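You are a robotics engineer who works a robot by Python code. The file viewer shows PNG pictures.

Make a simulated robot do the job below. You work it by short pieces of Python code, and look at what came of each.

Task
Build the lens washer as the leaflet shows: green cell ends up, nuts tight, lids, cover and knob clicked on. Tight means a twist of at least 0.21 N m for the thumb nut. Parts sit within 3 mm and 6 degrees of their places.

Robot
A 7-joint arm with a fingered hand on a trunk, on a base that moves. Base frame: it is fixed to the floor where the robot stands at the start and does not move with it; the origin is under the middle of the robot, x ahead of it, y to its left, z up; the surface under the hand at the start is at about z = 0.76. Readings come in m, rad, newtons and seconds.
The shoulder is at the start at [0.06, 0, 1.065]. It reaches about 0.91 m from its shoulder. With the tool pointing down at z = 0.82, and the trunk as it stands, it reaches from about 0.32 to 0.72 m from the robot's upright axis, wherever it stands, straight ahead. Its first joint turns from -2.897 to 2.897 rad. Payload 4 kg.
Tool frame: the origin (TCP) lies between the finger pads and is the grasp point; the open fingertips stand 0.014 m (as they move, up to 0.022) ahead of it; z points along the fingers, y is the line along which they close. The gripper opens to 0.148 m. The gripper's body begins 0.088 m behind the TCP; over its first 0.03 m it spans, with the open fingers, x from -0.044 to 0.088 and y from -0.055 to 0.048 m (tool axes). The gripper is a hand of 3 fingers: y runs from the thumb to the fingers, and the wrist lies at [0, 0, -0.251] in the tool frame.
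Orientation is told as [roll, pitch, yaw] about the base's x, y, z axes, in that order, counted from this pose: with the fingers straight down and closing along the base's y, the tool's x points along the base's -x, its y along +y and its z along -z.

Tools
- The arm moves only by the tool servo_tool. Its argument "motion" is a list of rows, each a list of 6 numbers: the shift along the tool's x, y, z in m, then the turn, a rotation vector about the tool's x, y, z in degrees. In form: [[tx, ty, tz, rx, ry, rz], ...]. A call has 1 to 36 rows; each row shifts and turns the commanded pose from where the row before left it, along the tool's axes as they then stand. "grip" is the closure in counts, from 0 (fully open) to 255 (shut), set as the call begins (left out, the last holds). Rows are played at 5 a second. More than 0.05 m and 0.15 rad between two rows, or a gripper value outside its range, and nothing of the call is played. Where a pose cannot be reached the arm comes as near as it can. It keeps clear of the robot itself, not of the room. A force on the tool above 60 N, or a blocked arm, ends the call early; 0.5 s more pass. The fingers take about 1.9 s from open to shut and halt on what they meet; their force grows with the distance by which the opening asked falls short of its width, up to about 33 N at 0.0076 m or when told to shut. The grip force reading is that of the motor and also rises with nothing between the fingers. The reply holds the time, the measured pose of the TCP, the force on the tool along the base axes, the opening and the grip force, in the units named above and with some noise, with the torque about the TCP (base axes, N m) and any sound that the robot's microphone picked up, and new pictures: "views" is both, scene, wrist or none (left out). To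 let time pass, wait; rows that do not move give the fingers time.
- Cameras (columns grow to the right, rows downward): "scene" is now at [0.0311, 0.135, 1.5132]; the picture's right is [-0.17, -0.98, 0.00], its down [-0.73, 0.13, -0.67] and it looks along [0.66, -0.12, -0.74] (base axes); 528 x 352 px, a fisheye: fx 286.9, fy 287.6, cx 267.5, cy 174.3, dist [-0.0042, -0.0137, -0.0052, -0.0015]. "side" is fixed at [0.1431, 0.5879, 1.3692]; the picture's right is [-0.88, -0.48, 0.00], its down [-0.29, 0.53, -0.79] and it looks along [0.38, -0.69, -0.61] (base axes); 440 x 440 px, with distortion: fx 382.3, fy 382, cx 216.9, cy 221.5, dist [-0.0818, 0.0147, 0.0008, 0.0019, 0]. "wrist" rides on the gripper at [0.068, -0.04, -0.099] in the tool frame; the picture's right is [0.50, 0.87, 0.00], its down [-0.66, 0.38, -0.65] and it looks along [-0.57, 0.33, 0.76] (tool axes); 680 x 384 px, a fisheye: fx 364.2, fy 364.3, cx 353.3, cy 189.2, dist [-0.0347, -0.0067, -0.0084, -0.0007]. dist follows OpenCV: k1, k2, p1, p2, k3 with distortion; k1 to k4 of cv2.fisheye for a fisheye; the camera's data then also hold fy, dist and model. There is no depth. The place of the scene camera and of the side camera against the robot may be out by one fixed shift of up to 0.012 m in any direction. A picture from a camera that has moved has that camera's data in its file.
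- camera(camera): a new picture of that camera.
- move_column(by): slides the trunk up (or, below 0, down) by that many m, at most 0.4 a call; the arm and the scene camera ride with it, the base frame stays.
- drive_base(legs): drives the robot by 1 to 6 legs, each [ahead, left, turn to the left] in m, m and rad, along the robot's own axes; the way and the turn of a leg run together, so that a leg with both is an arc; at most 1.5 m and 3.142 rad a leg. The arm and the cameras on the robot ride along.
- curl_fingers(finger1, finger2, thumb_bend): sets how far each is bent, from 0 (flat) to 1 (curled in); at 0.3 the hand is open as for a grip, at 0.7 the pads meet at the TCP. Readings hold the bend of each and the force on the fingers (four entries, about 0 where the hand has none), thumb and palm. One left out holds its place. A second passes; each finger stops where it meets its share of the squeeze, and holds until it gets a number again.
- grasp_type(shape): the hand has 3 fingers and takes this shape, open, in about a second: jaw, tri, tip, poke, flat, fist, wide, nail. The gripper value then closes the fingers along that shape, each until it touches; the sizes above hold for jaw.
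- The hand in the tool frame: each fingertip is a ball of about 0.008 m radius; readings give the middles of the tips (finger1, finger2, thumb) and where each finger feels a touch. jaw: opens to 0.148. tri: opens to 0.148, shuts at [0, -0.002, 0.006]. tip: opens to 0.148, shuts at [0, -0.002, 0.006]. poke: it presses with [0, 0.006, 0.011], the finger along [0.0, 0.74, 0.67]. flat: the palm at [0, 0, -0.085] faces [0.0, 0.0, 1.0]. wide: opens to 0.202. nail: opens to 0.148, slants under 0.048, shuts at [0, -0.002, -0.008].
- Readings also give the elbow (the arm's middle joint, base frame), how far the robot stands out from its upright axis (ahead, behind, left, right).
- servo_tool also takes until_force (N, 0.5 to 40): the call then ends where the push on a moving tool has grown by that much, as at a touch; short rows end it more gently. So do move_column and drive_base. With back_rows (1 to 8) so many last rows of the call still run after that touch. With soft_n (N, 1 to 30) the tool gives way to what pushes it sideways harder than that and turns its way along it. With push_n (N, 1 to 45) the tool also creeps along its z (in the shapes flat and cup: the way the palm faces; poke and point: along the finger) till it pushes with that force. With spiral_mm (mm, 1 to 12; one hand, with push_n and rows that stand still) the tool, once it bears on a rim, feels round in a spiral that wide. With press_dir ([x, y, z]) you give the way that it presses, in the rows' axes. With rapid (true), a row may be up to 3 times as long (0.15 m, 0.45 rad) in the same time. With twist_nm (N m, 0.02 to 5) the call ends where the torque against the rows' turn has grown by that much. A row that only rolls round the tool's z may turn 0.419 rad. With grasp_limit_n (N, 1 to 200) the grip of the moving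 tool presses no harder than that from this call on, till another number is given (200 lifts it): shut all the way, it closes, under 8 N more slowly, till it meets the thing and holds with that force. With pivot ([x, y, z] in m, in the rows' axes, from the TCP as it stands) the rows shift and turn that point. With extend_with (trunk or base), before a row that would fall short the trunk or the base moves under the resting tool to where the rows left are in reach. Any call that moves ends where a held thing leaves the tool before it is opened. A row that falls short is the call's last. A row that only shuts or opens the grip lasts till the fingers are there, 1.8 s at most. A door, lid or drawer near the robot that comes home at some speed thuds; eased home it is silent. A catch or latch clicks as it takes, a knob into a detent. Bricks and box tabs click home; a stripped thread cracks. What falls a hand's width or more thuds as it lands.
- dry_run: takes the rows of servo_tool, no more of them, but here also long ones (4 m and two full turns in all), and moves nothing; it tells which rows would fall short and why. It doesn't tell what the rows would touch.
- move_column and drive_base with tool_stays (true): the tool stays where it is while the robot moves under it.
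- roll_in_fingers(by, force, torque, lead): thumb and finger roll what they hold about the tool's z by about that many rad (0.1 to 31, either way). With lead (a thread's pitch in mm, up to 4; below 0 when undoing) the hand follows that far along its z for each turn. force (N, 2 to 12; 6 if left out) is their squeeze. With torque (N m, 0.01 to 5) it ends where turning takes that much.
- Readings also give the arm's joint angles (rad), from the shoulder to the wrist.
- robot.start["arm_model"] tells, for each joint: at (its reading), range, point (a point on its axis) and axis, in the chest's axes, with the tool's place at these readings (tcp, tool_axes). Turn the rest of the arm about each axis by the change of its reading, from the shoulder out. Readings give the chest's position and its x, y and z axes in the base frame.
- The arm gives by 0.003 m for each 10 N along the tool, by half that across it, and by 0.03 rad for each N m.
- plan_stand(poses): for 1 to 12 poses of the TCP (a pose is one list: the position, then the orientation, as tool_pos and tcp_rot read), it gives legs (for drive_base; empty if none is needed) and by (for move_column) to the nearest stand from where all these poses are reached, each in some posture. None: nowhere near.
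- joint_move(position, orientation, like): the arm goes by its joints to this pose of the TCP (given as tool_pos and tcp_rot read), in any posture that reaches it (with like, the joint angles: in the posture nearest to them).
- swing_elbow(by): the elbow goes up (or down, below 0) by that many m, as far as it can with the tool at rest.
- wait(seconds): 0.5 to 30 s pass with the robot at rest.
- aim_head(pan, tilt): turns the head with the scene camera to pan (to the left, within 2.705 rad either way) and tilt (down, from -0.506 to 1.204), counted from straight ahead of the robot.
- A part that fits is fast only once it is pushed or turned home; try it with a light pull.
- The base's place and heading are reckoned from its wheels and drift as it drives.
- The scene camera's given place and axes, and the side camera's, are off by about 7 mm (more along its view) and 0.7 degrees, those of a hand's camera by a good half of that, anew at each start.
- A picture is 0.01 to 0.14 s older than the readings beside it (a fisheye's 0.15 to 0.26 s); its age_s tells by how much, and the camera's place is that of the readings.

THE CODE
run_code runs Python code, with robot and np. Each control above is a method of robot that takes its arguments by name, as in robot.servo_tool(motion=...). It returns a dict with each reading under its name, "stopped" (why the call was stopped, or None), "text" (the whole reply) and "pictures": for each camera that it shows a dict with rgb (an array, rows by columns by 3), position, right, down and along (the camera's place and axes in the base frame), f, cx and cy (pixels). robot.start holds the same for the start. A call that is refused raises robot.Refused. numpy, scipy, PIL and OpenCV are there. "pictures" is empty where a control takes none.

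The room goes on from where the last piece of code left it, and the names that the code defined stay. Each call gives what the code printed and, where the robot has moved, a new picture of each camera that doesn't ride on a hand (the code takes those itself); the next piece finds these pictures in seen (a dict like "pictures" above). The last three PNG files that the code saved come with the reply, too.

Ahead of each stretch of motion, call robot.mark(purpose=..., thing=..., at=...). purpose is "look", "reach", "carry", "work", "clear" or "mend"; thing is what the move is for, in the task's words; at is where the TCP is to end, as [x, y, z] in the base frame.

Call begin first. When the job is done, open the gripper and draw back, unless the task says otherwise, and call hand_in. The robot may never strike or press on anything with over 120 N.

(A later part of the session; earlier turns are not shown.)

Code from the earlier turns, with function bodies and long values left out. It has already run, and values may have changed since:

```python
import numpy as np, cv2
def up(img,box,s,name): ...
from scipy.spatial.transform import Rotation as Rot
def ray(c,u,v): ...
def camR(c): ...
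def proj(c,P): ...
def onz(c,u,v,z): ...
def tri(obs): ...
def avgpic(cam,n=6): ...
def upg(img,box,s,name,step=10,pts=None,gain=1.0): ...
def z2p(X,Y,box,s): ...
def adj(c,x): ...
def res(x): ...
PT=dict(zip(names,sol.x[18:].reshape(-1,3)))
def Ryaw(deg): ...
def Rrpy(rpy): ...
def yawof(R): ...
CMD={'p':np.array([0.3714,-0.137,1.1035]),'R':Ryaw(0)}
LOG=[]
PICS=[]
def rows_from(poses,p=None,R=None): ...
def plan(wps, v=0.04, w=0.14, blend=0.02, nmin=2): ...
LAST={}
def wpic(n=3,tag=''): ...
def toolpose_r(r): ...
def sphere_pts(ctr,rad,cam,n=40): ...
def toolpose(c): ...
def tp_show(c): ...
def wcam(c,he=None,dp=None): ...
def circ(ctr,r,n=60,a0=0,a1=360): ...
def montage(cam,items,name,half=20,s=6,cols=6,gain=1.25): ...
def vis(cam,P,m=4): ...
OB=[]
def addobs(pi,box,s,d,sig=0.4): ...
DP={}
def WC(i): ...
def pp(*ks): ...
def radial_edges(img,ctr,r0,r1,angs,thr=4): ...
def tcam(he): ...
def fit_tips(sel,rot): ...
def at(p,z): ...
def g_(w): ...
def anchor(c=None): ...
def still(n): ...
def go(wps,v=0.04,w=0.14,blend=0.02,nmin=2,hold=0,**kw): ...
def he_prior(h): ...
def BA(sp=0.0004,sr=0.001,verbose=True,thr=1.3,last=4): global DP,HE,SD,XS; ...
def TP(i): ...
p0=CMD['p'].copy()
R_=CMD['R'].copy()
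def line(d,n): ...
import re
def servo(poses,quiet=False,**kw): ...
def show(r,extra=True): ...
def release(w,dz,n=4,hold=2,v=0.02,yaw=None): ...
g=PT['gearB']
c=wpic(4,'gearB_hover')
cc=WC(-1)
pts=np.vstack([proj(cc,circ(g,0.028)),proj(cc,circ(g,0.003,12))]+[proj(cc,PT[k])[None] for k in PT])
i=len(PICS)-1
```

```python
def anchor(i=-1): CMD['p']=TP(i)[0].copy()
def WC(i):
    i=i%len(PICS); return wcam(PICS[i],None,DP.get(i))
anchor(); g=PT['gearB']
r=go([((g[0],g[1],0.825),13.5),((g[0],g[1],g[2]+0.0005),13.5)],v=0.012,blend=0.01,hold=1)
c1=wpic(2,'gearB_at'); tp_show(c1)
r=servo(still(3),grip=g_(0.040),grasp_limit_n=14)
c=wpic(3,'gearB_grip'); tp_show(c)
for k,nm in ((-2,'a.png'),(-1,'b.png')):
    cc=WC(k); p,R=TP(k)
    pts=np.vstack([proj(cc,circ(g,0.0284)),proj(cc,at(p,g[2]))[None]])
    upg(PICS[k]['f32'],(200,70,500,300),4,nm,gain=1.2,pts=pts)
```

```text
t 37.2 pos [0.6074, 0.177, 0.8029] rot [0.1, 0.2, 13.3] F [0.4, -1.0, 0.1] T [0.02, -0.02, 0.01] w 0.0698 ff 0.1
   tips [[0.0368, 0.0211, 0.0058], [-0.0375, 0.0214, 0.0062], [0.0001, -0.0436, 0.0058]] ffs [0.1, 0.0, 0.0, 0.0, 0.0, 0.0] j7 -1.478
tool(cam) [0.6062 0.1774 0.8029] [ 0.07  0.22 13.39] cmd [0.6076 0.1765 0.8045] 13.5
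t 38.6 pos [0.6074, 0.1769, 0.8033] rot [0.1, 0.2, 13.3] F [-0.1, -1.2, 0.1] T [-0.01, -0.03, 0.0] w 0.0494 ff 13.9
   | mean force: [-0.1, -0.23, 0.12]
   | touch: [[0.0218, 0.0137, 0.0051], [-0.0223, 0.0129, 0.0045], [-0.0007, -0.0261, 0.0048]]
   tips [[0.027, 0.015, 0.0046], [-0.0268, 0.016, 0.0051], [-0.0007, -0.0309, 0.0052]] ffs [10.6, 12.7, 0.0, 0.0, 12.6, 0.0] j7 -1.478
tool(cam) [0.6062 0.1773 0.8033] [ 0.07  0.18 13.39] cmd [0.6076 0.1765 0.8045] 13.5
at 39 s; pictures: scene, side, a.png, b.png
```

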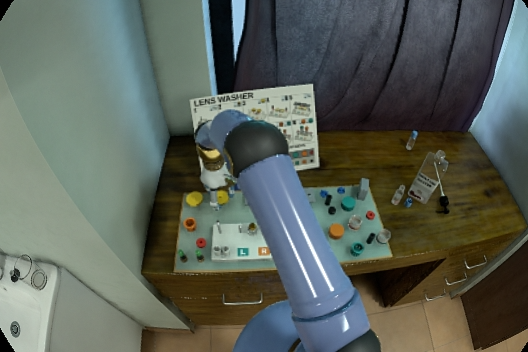

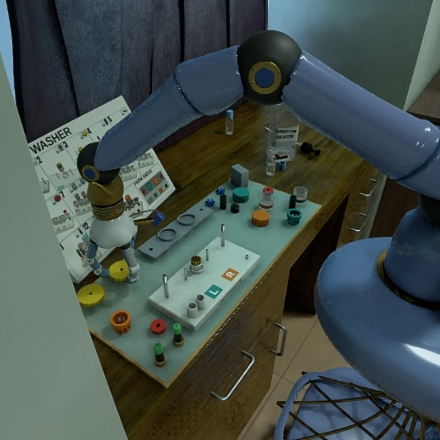

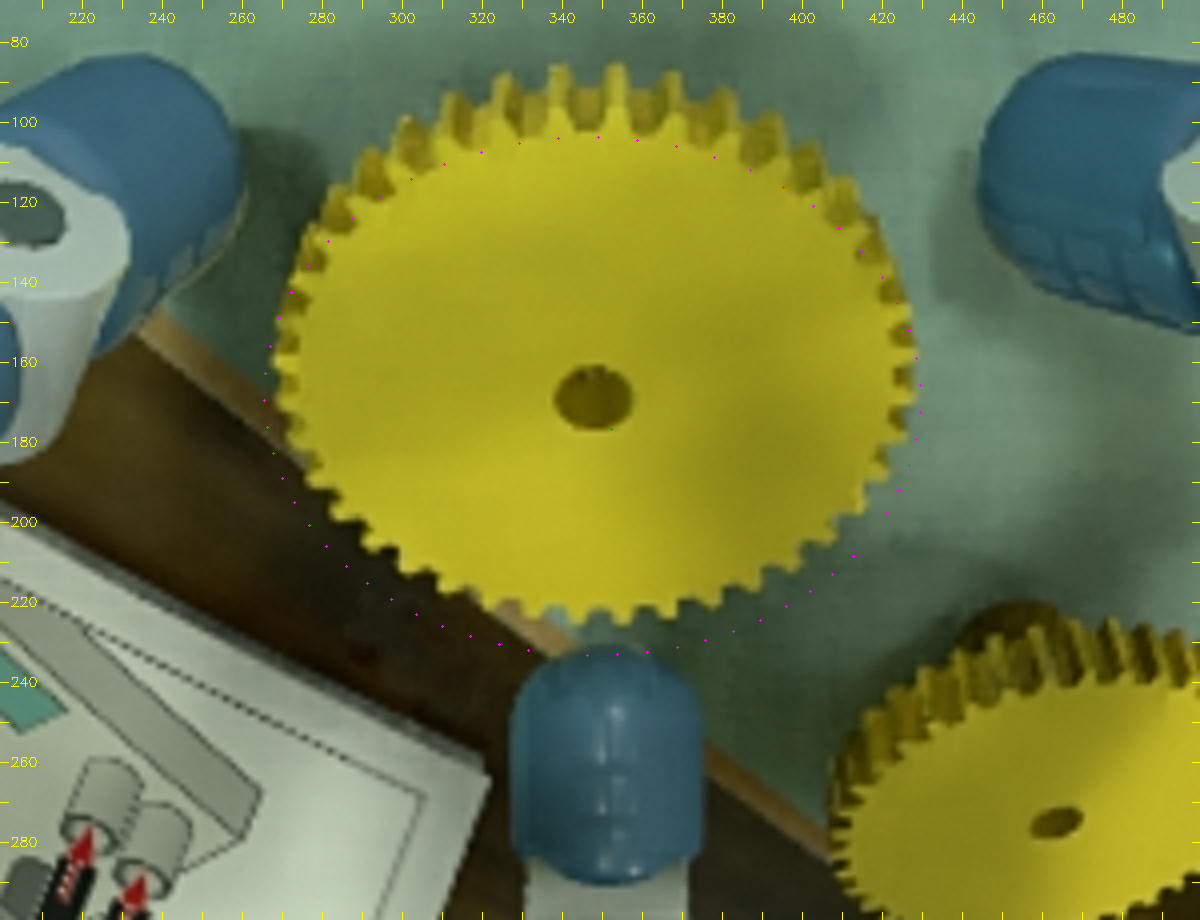

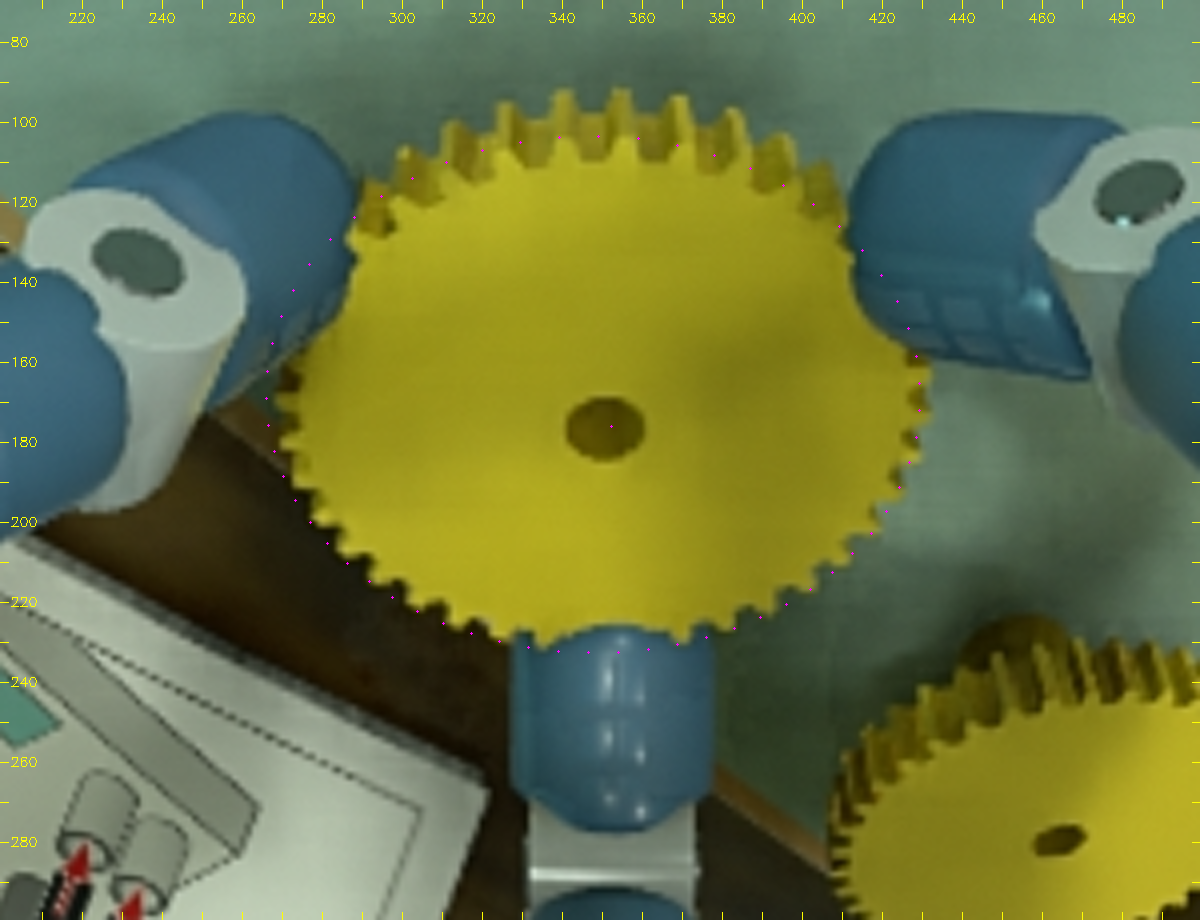

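```python
a=PT['axRt']
robot.mark(purpose='carry',thing='gear',at=[float(a[0]),float(a[1]),0.827])
r=go([((g[0]-0.005,g[1]-0.005,0.878),13.5),((a[0],a[1],0.878),13.5),((a[0],a[1],0.865),13.5)],v=0.03,blend=0.03,hold=3)
c=wpic(4,'gearB_hov2'); tp_show(c)
cc=WC(-1)
PT['axRb']=at(PT['axRt'],PT['L'][2]); PT['axLb']=at(PT['axLt'],PT['L'][2])
pts=np.vstack([proj(cc,circ(PT['axRb'],0.0027,16))]+[proj(cc,PT[k])[None] for k in PT])
upg(c['f32'],(0,0,680,384),2,'a.png',gain=1.2,pts=pts,step=20)
upg(c['f32'],(250,40,550,260),4,'b.png',gain=1.2,pts=pts)
D=avgpic('side',3); upg(D['f32'],(160,190,260,290),8,'c.png',gain=1.3)
```

```text
t 41.5 pos [0.4684, 0.0549, 0.864] rot [0.1, 0.2, 13.3] F [-1.0, -0.2, -0.7] T [0.0, 0.01, 0.01] w 0.0497 ff 14.0
   | mean force: [0.2, -0.28, -0.4]
   | touch: [[0.0218, 0.0131, 0.0046], [-0.0241, 0.013, 0.0045], [-0.0014, -0.0273, 0.0054]]
   tips [[0.0257, 0.0148, 0.0051], [-0.0268, 0.016, 0.0051], [0.0005, -0.0319, 0.0046]] ffs [10.7, 12.6, 0.0, 0.0, 12.9, 0.0] j7 -1.669
tool(cam) [0.468  0.0542 0.8648] [ 0.04  0.15 13.42] cmd [0.4683 0.0539 0.865 ] 13.5
at 42 s; pictures: scene, side, a.png, b.png, c.png
```

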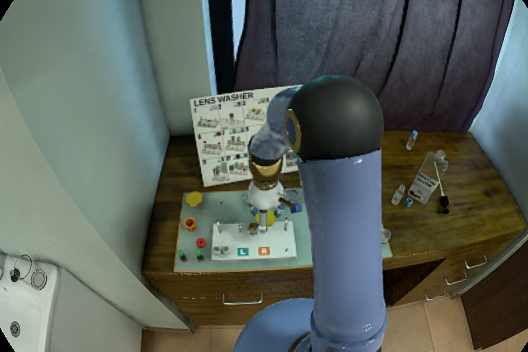

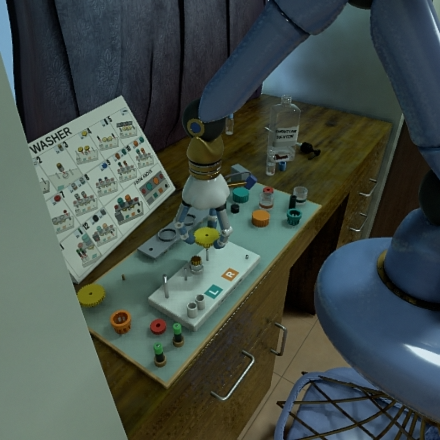

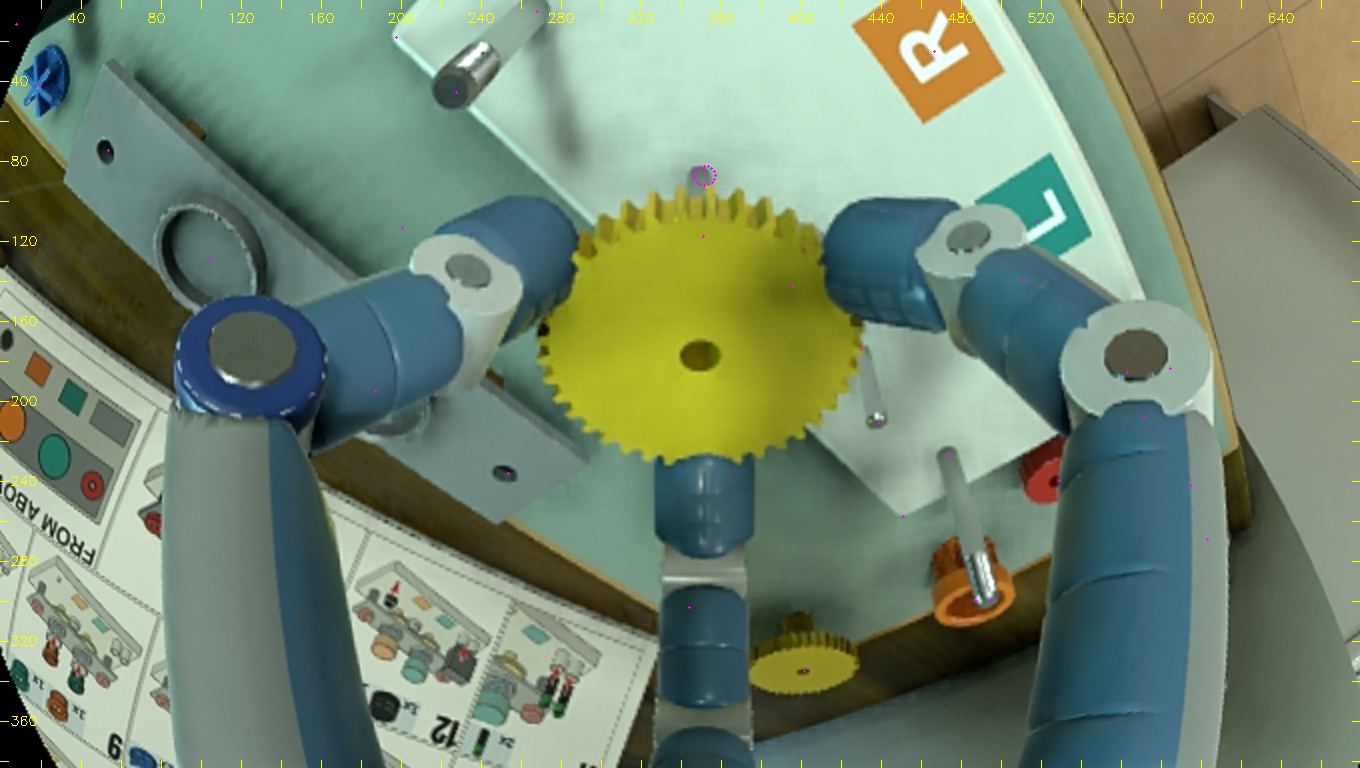

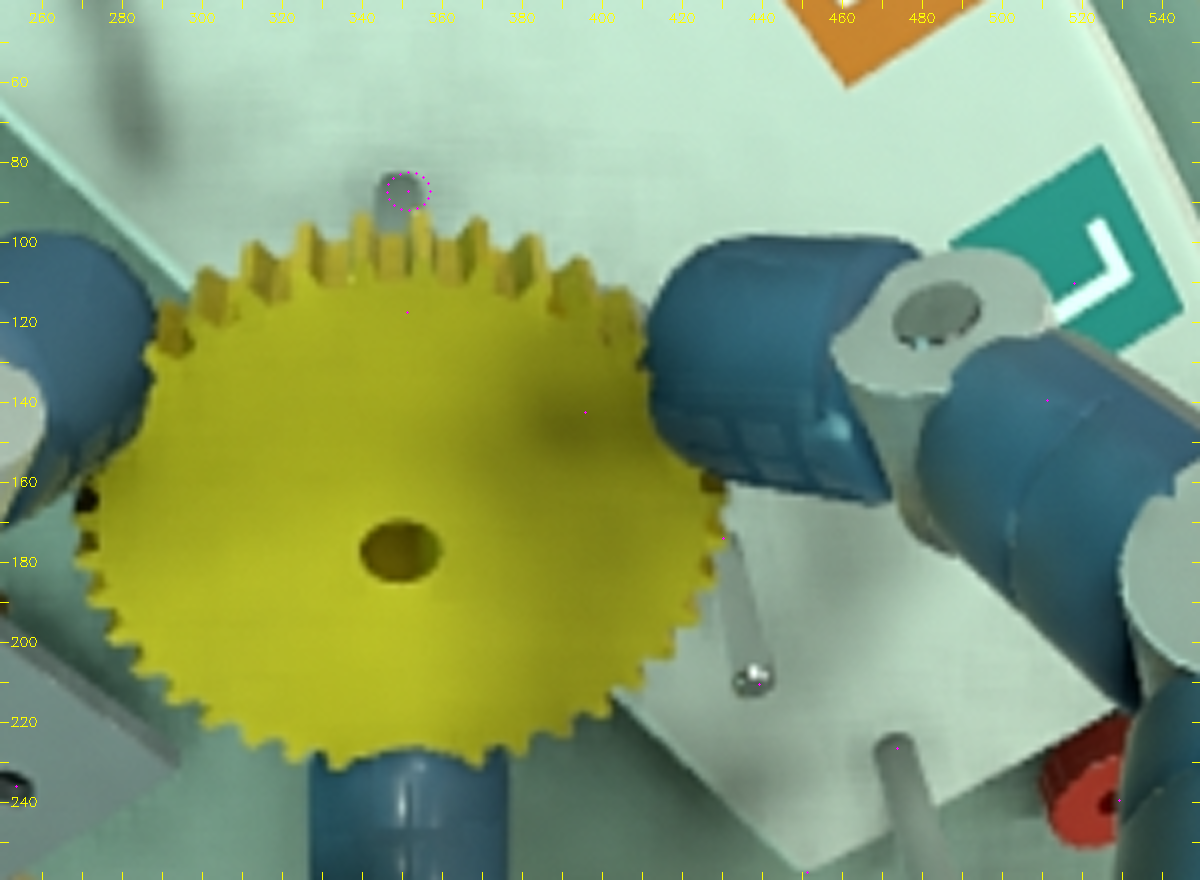

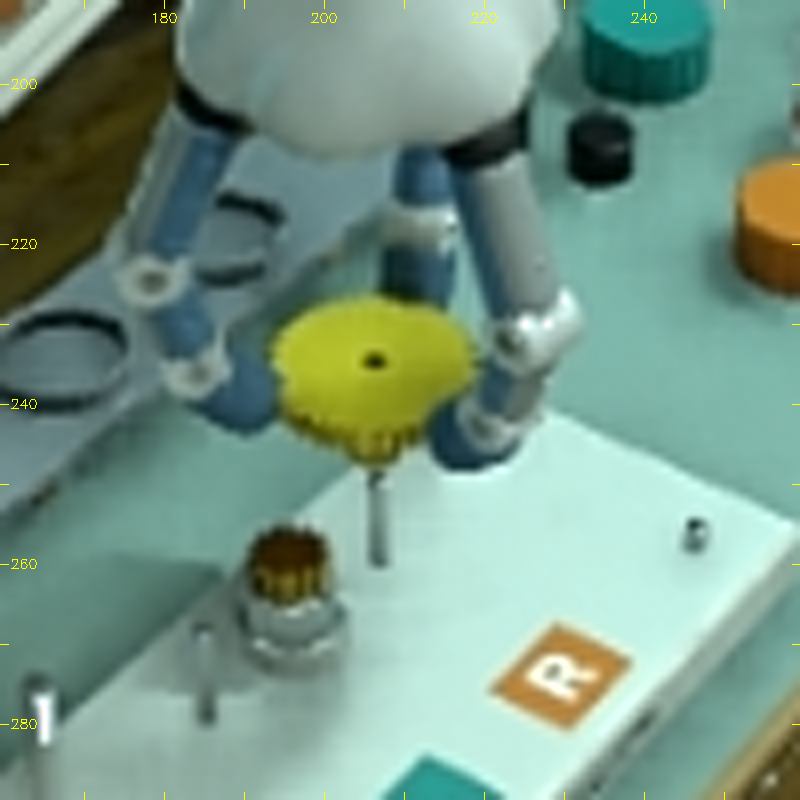

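```python
i=len(PICS)-1
addobs(i,(0,0),2,{'postRt':(453,92),'deckhR':(106,152),'deckhL':(504,474),'impA':(39,88),'gearA':(802,671),'cBR':(394,37),'ringR':(208,259)},0.6)
addobs(i,(250,40),4,{'axLt':(753,683),'postLb':(894,750),'cBL':(805,871),'Lc1':(948,243) },0.5)
OB[:]=[o for o in OB if not(o[0]==i and o[1]=='Lc1')]
r=servo(line([0,0,-0.043],13),until_force=5)
c=wpic(3,'gearB_in'); tp_show(c)
upg(c['f32'],(200,40,600,300),3,'b.png',gain=1.2)
```

```text
t 44.4 pos [0.467, 0.053, 0.824] rot [0.1, 0.1, 13.3] F [0.0, -0.2, 4.4] T [0.06, 0.03, 0.0] w 0.0501 ff 14.4
   | touch: [[0.0223, 0.012, 0.0049], [-0.0237, 0.0125, 0.0055], [-0.0013, -0.0275, 0.0049]]
   tips [[0.0257, 0.0148, 0.0051], [-0.0268, 0.016, 0.0051], [0.0005, -0.0319, 0.0046]] ffs [11.1, 13.0, 0.1, 0.0, 13.5, 0.0] j7 -1.667
tool(cam) [0.4673 0.0547 0.8246] [ 0.07  0.08 13.32] cmd [0.4683 0.0539 0.822 ] 13.5
at 44 s; pictures: scene, side, b.png
```

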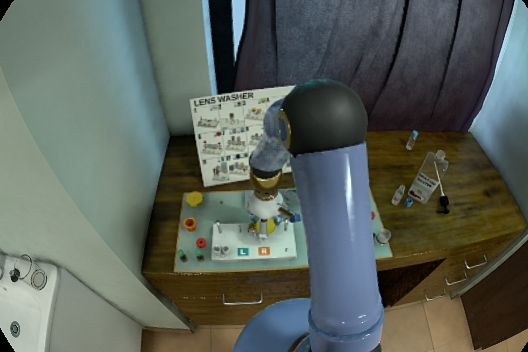

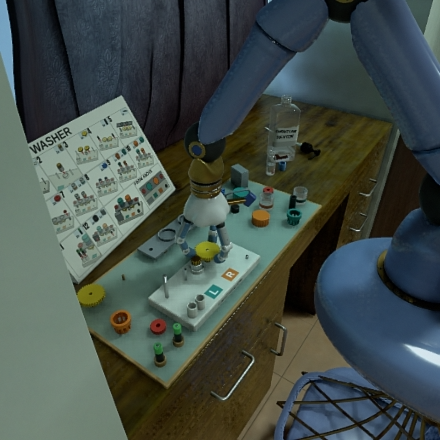

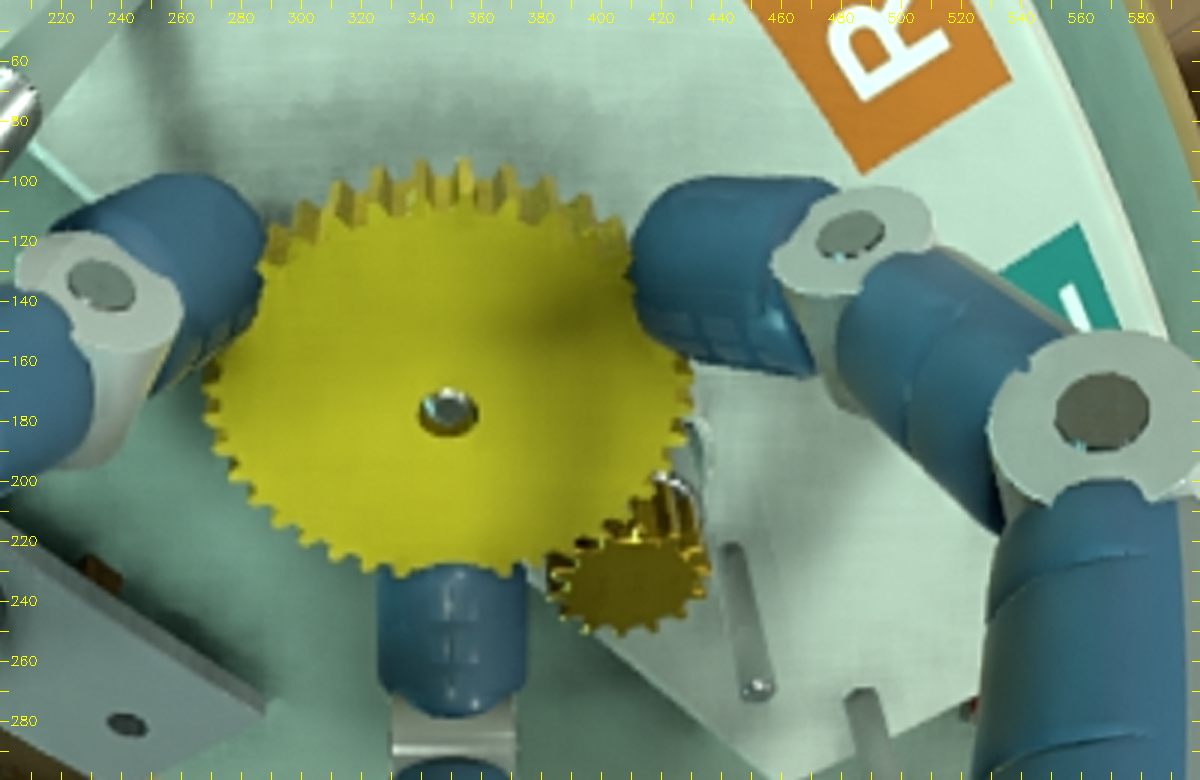

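```python
BA(sp=0.0007,sr=0.0025,verbose=True,last=2)
robot.mark(purpose='clear',thing='gear',at=[0.468,0.054,0.875])
CMD['p'][2]=0.822
p=CMD['p'].copy()
r=servo(line([0,0,0.002],1)+[(p+[0,0,0.002],CMD['R'])]*2+[(p+[0,0,z],CMD['R']) for z in (0.008,0.022,0.04,0.055)],grip=g_(0.068))
g=PT['gearA']
robot.mark(purpose='reach',thing='gear',at=[float(g[0]),float(g[1]),0.804])
r=go([((0.50,0.09,0.895),18),((g[0]-0.01,g[1]-0.01,0.885),33.5),((g[0],g[1],0.84),33.5)],v=0.04,blend=0.03,hold=3)
c=wpic(3,'gearA_hover'); tp_show(c)
cc=WC(-1)
pts=np.vstack([proj(cc,circ(g,0.028)),proj(cc,circ(g,0.003,12))]+[proj(cc,PT[k])[None] for k in PT])
upg(c['f32'],(0,0,680,384),2,'a.png',gain=1.2,pts=pts,step=20)
upg(c['f32'],(270,40,440,190),4,'b.png',gain=1.2,pts=pts)
```

```text
HE mm [-0.32  0.71  1.56] deg [-0.07 -0.26 -0.08] sd [0.9  0.63 1.96] [0.1  0.13 0.14] rms 0.55
 pic 9 gearB_hover [ 1.16 -0.13 -0.59] [-0.05 -0.09 -0.01]
 pic 12 gearB_hov2 [-0.26  0.32  0.05] [-0.    0.06 -0.01]
  res 5 impA [0.6 1.5]
t 46.3 pos [0.4685, 0.0546, 0.8764] rot [0.1, 0.1, 13.3] F [-1.6, 0.0, -1.3] T [0.0, 0.0, 0.02] w 0.0679 ff 0.1
   tips [[0.0354, 0.02, 0.0051], [-0.0363, 0.0213, 0.0053], [0.0, -0.0422, 0.0055]] ffs [0.0, 0.1, 0.0, 0.0, 0.0, 0.0] j7 -1.682
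t 49.0 pos [0.617, 0.2613, 0.8386] rot [0.1, 0.2, 33.4] F [-0.4, -0.4, -0.1] T [-0.01, 0.01, -0.04] w 0.0679 ff 0.1
   | mean force: [-0.23, 0.08, 0.03]
   tips [[0.0354, 0.02, 0.0051], [-0.0363, 0.0213, 0.0053], [0.0, -0.0422, 0.0055]] ffs [0.1, 0.1, 0.0, 0.1, 0.0, 0.0] j7 -1.667
tool(cam) [0.6166 0.2623 0.839 ] [-0.    0.21 33.38] cmd [0.6169 0.2615 0.84  ] 33.5
at 49 s; pictures: scene, side, a.png, b.png
```

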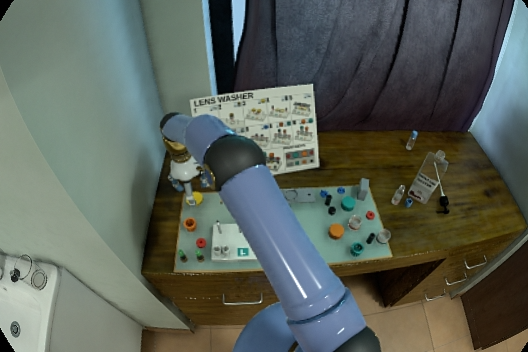

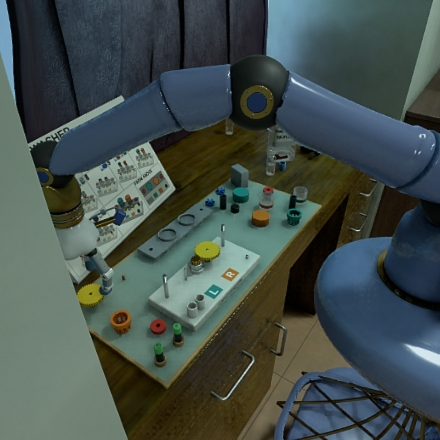

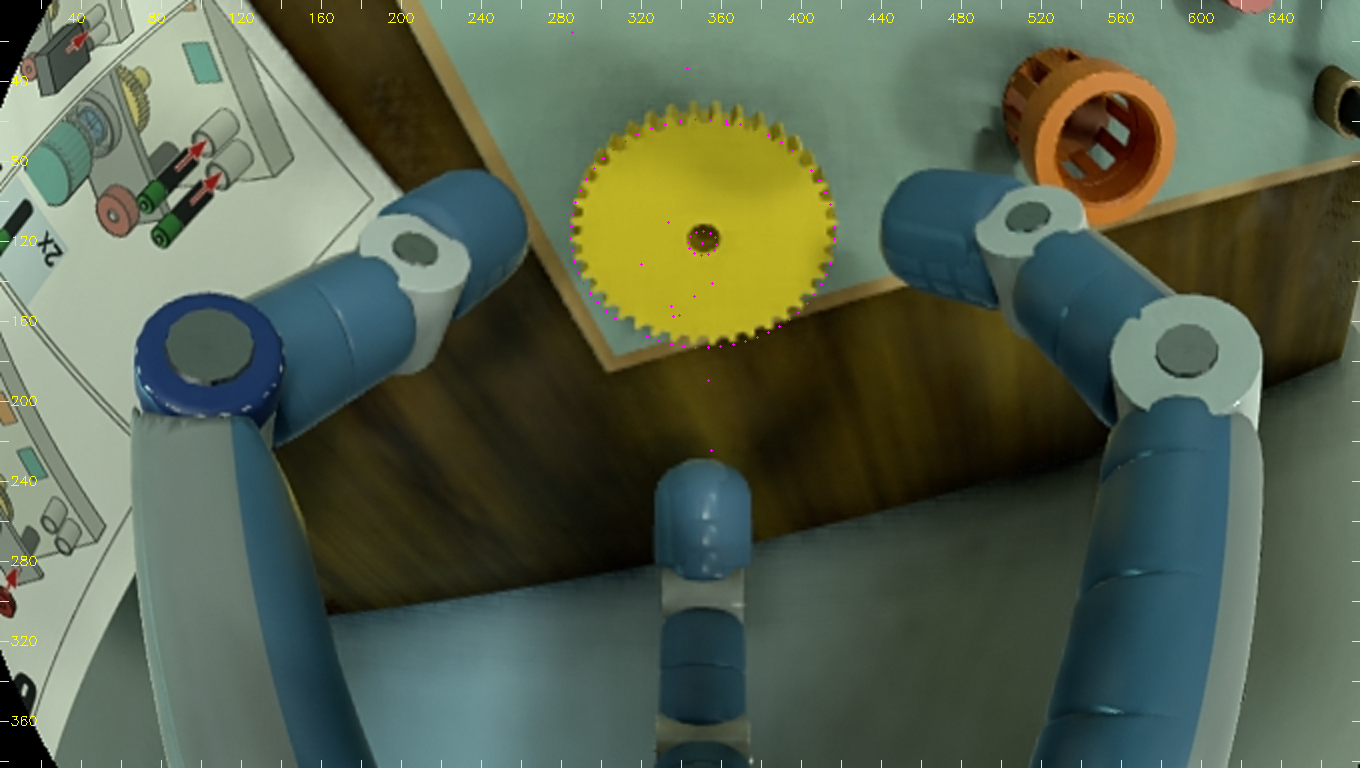

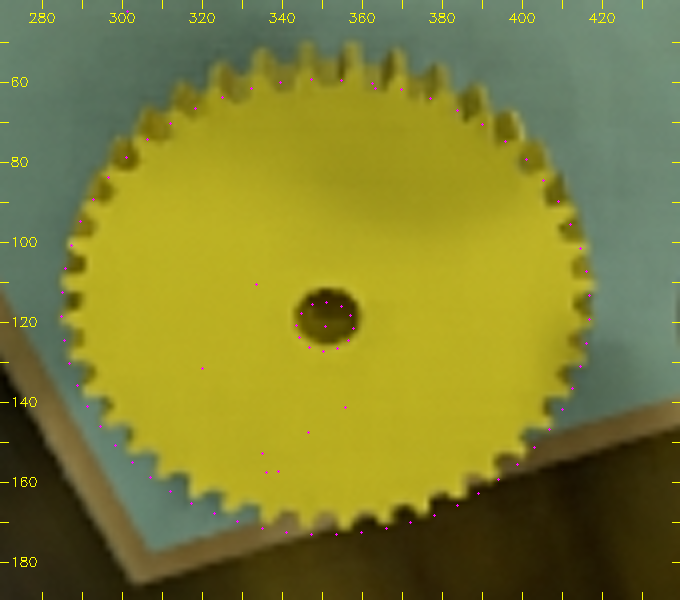

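```python
_proj0=proj
def proj(c,P):
    P=np.asarray(P,float); o=_proj0(c,P)
    q=(P-c['position'])@camR(c); bad=np.arctan2(np.hypot(q[...,0],q[...,1]),q[...,2])>1.35
    return np.where(bad[...,None],-999.,o)
i=len(PICS)-1
addobs(i,(270,40),4,{'gearA':(327,316)},0.3)
addobs(i,(0,0),2,{'baskO':(1106,146)},0.6)
BA(sp=0.0007,sr=0.0025,last=1)
anchor(); g=PT['gearA']; a=PT['axLt']
r=go([((g[0],g[1],0.825),33.5),((g[0],g[1],g[2]+0.0005),33.5)],v=0.012,blend=0.01,hold=1)
r=servo(still(3),grip=g_(0.040),grasp_limit_n=14)
ok=0.046<r['gripper_width']<0.054
if ok:
    robot.mark(purpose='carry',thing='gear',at=[float(a[0]),float(a[1]),0.826])
    r=go([((g[0],g[1],0.90),33.5),((a[0]+0.02,a[1],0.90),33.5),((a[0],a[1],0.864),33.5)],v=0.03,blend=0.03,hold=3)
c=wpic(4,'gearA_hov2'); tp_show(c)
cc=WC(-1)
PT['axRb']=at(PT['axRt'],PT['L'][2]); PT['axLb']=at(PT['axLt'],PT['L'][2])
pts=np.vstack([proj(cc,circ(PT['axLb'],0.0027,16))]+[proj(cc,PT[k])[None] for k in PT])
upg(c['f32'],(0,0,680,384),2,'a.png',gain=1.2,pts=pts,step=20)
upg(c['f32'],(250,40,470,260),4,'b.png',gain=1.2,pts=pts)
D=avgpic('side',3); upg(D['f32'],(140,205,240,305),8,'c.png',gain=1.3)
```

```text
HE mm [-0.56  0.71  1.76] deg [-0.05 -0.26 -0.09] sd [0.8  0.59 1.85] [0.1  0.13 0.14] rms 0.54
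 pic 14 gearA_hover [0.29 0.35 0.07] [ 0.01 -0.01 -0.  ]
  res 5 impA [0.6 1.6]
t 50.4 pos [0.6168, 0.2582, 0.8043] rot [0.1, 0.3, 33.4] F [0.1, -0.6, 0.4] T [0.0, -0.02, -0.03] w 0.0679 ff 0.0
   tips [[0.0354, 0.02, 0.0051], [-0.0363, 0.0213, 0.0053], [0.0, -0.0422, 0.0055]] ffs [0.1, 0.0, 0.0, 0.1, 0.0, 0.0] j7 -1.667
t 51.7 pos [0.6169, 0.2584, 0.8044] rot [0.1, 0.2, 33.4] F [0.6, 1.1, 0.3] T [0.0, 0.02, -0.03] w 0.0503 ff 13.6
   | mean force: [0.1, 0.38, 0.16]
   | touch: [[0.0236, 0.0125, 0.0053], [-0.0231, 0.0141, 0.0055], [0.0002, -0.0246, 0.0051]]
   tips [[0.0281, 0.0153, 0.0049], [-0.0281, 0.0162, 0.0048], [-0.0002, -0.0299, 0.0043]] ffs [10.9, 11.4, 0.0, 0.0, 10.3, 0.1] j7 -1.667
t 55.0 pos [0.4763, 0.1241, 0.8638] rot [0.1, 0.2, 33.4] F [-0.2, 0.2, 0.7] T [0.01, 0.0, 0.03] w 0.0504 ff 14.3
   | mean force: [-0.23, 0.17, -0.48]
   | touch: [[0.0224, 0.0141, 0.0046], [-0.0245, 0.0136, 0.0054], [0.0007, -0.0259, 0.0046]]
   tips [[0.0273, 0.0165, 0.0053], [-0.0275, 0.0148, 0.0053], [-0.0007, -0.0302, 0.0053]] ffs [11.5, 12.0, 0.0, 0.0, 10.0, 0.0] j7 -1.796
tool(cam) [0.4758 0.1264 0.8646] [ 0.05  0.21 33.32] cmd [0.477  0.1267 0.864 ] 33.5
at 55 s; pictures: scene, side, a.png, b.png, c.png
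```

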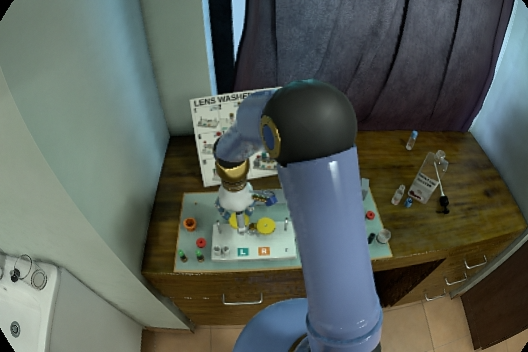

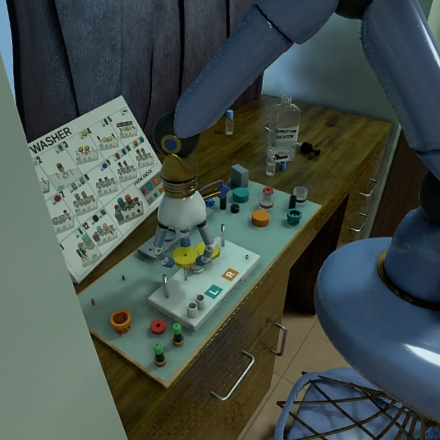

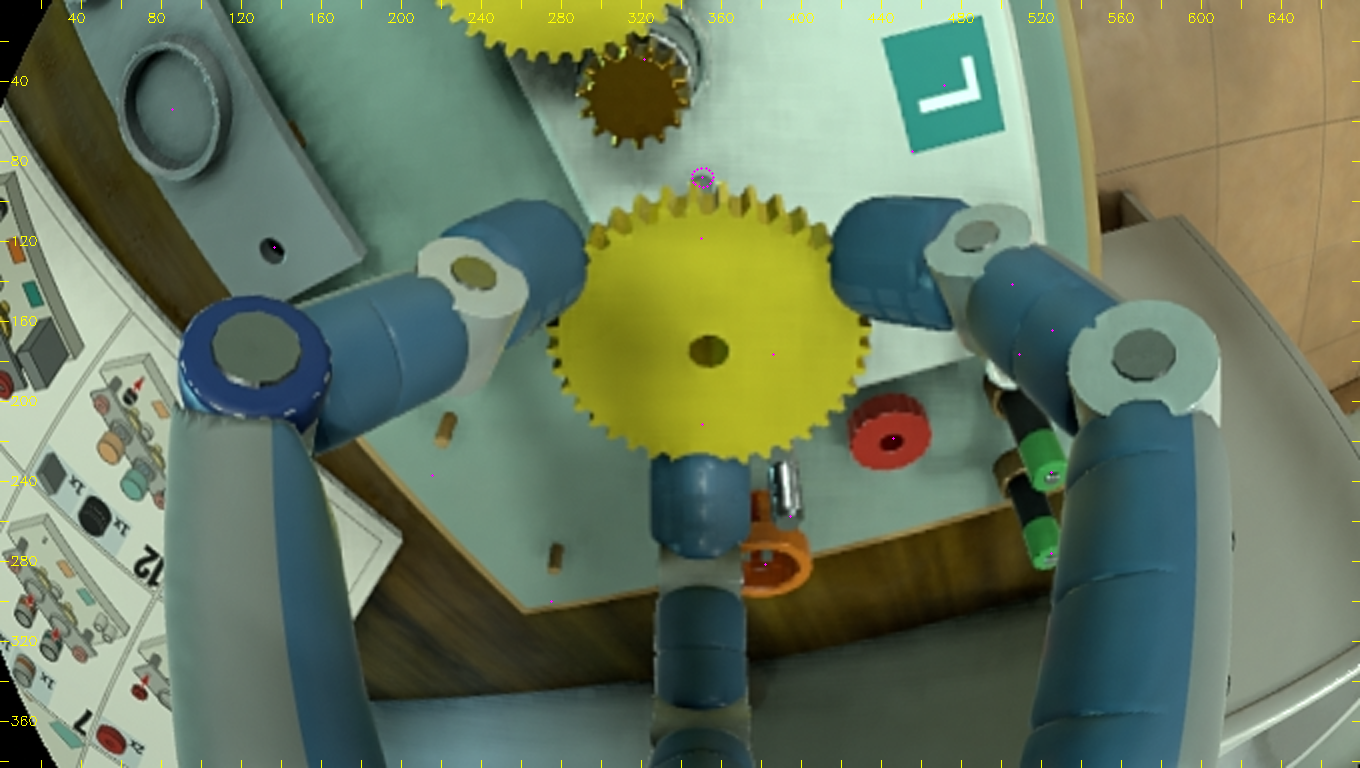

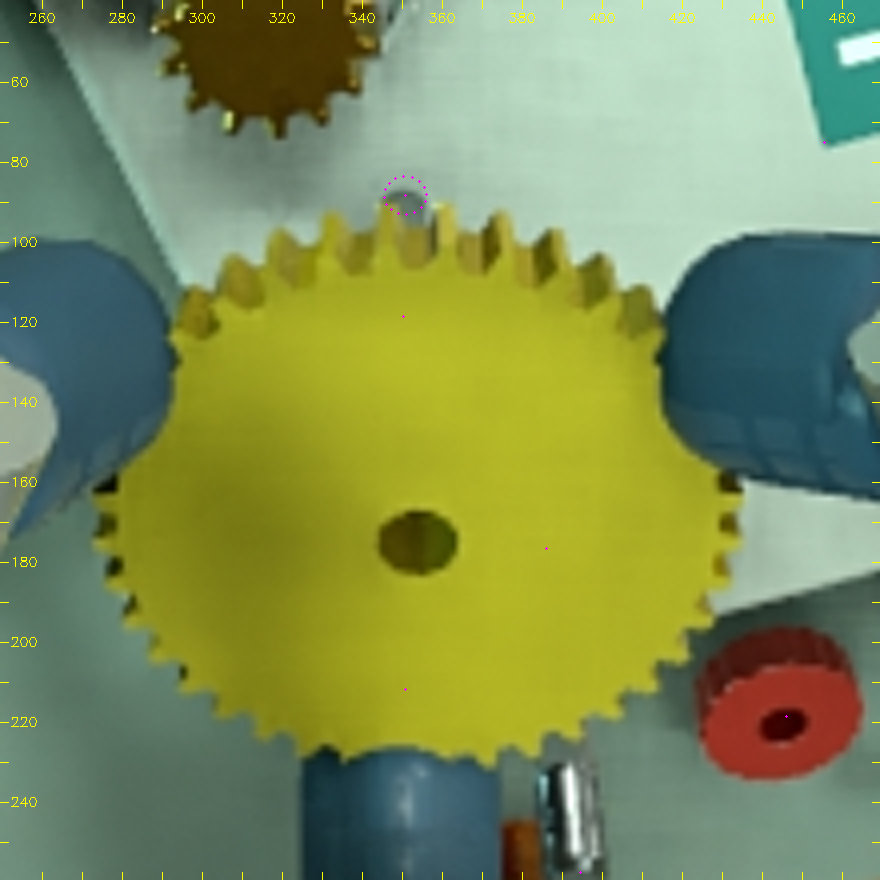

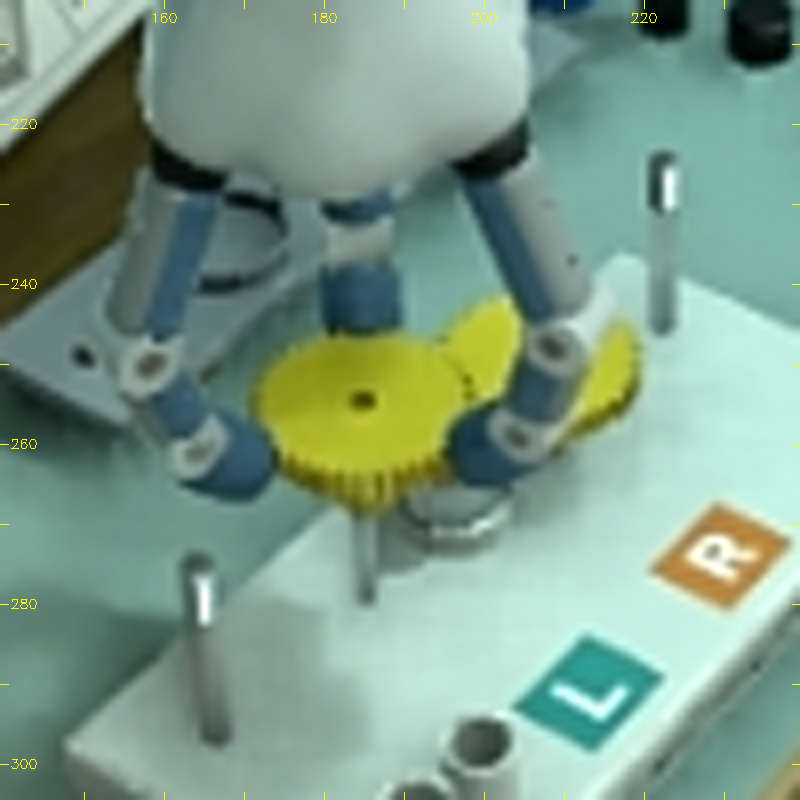

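```python
i=len(PICS)-1
addobs(i,(0,0),2,{'deckhL':(272,251),'ringL':(169,112),'Lc1':(913,153),'L':(944,87),'cellB':(1051,476),'cellA':(1048,560)},0.6)
addobs(i,(250,40),4,{'nutL':(783,724)},0.4)
def path(offs): return [(CMD['p']+np.array(o,float),CMD['R'].copy()) for o in offs]
def down(dx,dy,dz,step=0.0035,lead=1):
    n=int(np.ceil(abs(dz)/step)); return path([(dx,dy,-0.001*(k+1)) for k in range(lead)]+[(dx,dy,-0.001*lead+(dz+0.001*lead)*(k+1)/n) for k in range(n)])
r=servo(down(0.0016,0.0009,-0.041),until_force=5)
c=wpic(3,'gearA_in'); tp_show(c)
upg(c['f32'],(200,0,600,300),3,'b.png',gain=1.2)
```

```text
t 57.9 pos [0.4761, 0.1276, 0.8249] rot [-0.1, 0.3, 33.4] F [0.4, -1.4, 2.7] T [-0.07, 0.0, 0.02] w 0.05 ff 13.8
   | touch: [[0.0227, 0.0132, 0.0055], [-0.0232, 0.0137, 0.0054], [0.0, -0.0251, 0.0052]]
   tips [[0.0284, 0.0155, 0.0052], [-0.0275, 0.0148, 0.0053], [-0.0002, -0.0315, 0.0046]] ffs [11.5, 11.8, 0.1, 0.1, 11.0, 0.1] j7 -1.801
tool(cam) [0.4788 0.1269 0.8252] [-0.04  0.23 33.52] cmd [0.4786 0.1276 0.823 ] 33.5
at 58 s; pictures: scene, side, b.png
```

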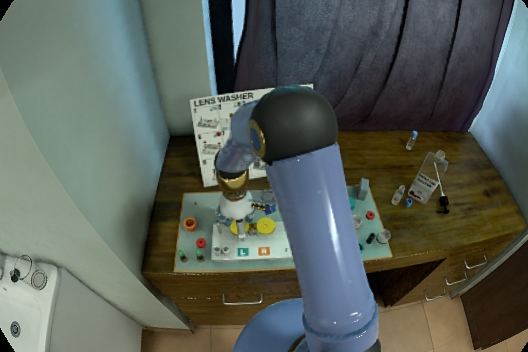

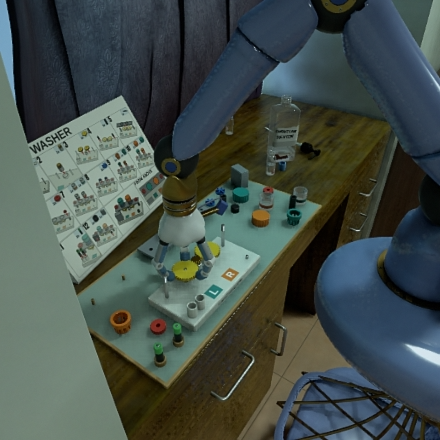

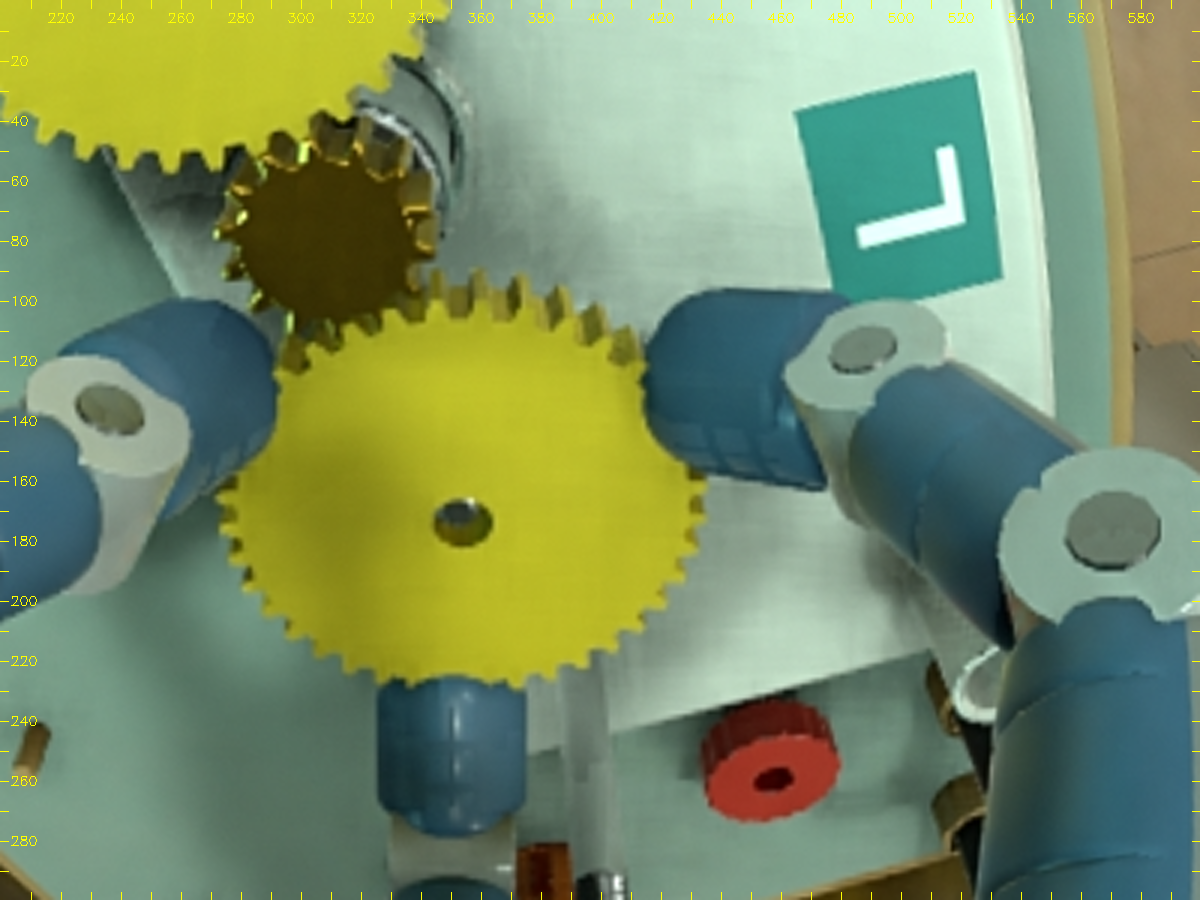

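```python
robot.mark(purpose='clear',thing='gear',at=[0.478,0.127,0.878])
r=servo(path([(0,0,z) for z in (0.001,0.001,0.001,0.007,0.021,0.04,0.055)]),grip=g_(0.068))
for k in ('gearA','gearB','motor'): PT[k+'_0']=PT[k]
g=PT['spA']
robot.mark(purpose='reach',thing='spacer',at=[float(g[0]),float(g[1]),0.808])
r=go([((0.50,0.06,0.895),25),((g[0]-0.005,g[1]+0.02,0.89),-6.5),((g[0],g[1],0.845),-6.5)],v=0.045,blend=0.03,hold=3,grip=g_(0.030))
c=wpic(3,'spA_hover'); tp_show(c)
BA(sp=0.0007,sr=0.0025,last=1)
cc=WC(-1); g=PT['spA']
pts=np.vstack([proj(cc,circ(g,0.008,24)),proj(cc,circ(g-[0,0,0.041],0.008,24))]+[proj(cc,PT[k])[None] for k in PT])
upg(c['f32'],(0,0,680,384),2,'a.png',gain=1.2,pts=pts,step=20)
upg(c['f32'],(290,40,410,160),6,'b.png',gain=1.6,pts=pts)
```

```text
t 60.6 pos [0.477, 0.1256, 0.8784] rot [-0.1, 0.2, 33.4] F [0.3, -0.1, -0.1] T [0.0, -0.01, 0.0] w 0.0685 ff 0.1
   tips [[0.0358, 0.0212, 0.0055], [-0.0359, 0.0204, 0.006], [-0.0001, -0.0419, 0.0049]] ffs [0.0, 0.0, 0.0, 0.0, 0.1, 0.1] j7 -1.81
t 63.3 pos [0.5457, -0.1671, 0.8477] rot [-0.3, 0.1, -6.6] F [-0.5, -0.6, 0.0] T [-0.01, -0.01, -0.01] w 0.0309 ff 0.0
   | mean force: [0.25, -0.49, -0.2]
   tips [[0.0207, 0.0114, 0.0053], [-0.0199, 0.0123, 0.0062], [0.0001, -0.0225, 0.0059]] ffs [0.0, 0.1, 0.1, 0.0, 0.0, 0.0] j7 -1.861
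tool(cam) [ 0.5472 -0.1666  0.8475] [-0.22  0.07 -6.7 ] cmd [ 0.5485 -0.1653  0.845 ] -6.5
HE mm [-0.64  0.84  1.97] deg [-0.07 -0.23 -0.1 ] sd [0.71 0.53 1.77] [0.1  0.12 0.13] rms 0.55
 pic 15 gearA_hov2 [-0.31 -0.16 -1.01] [-0.04  0.02  0.06]
  res 5 impA [0.6 1.5]
at 63 s; pictures: scene, side, a.png, b.png
```

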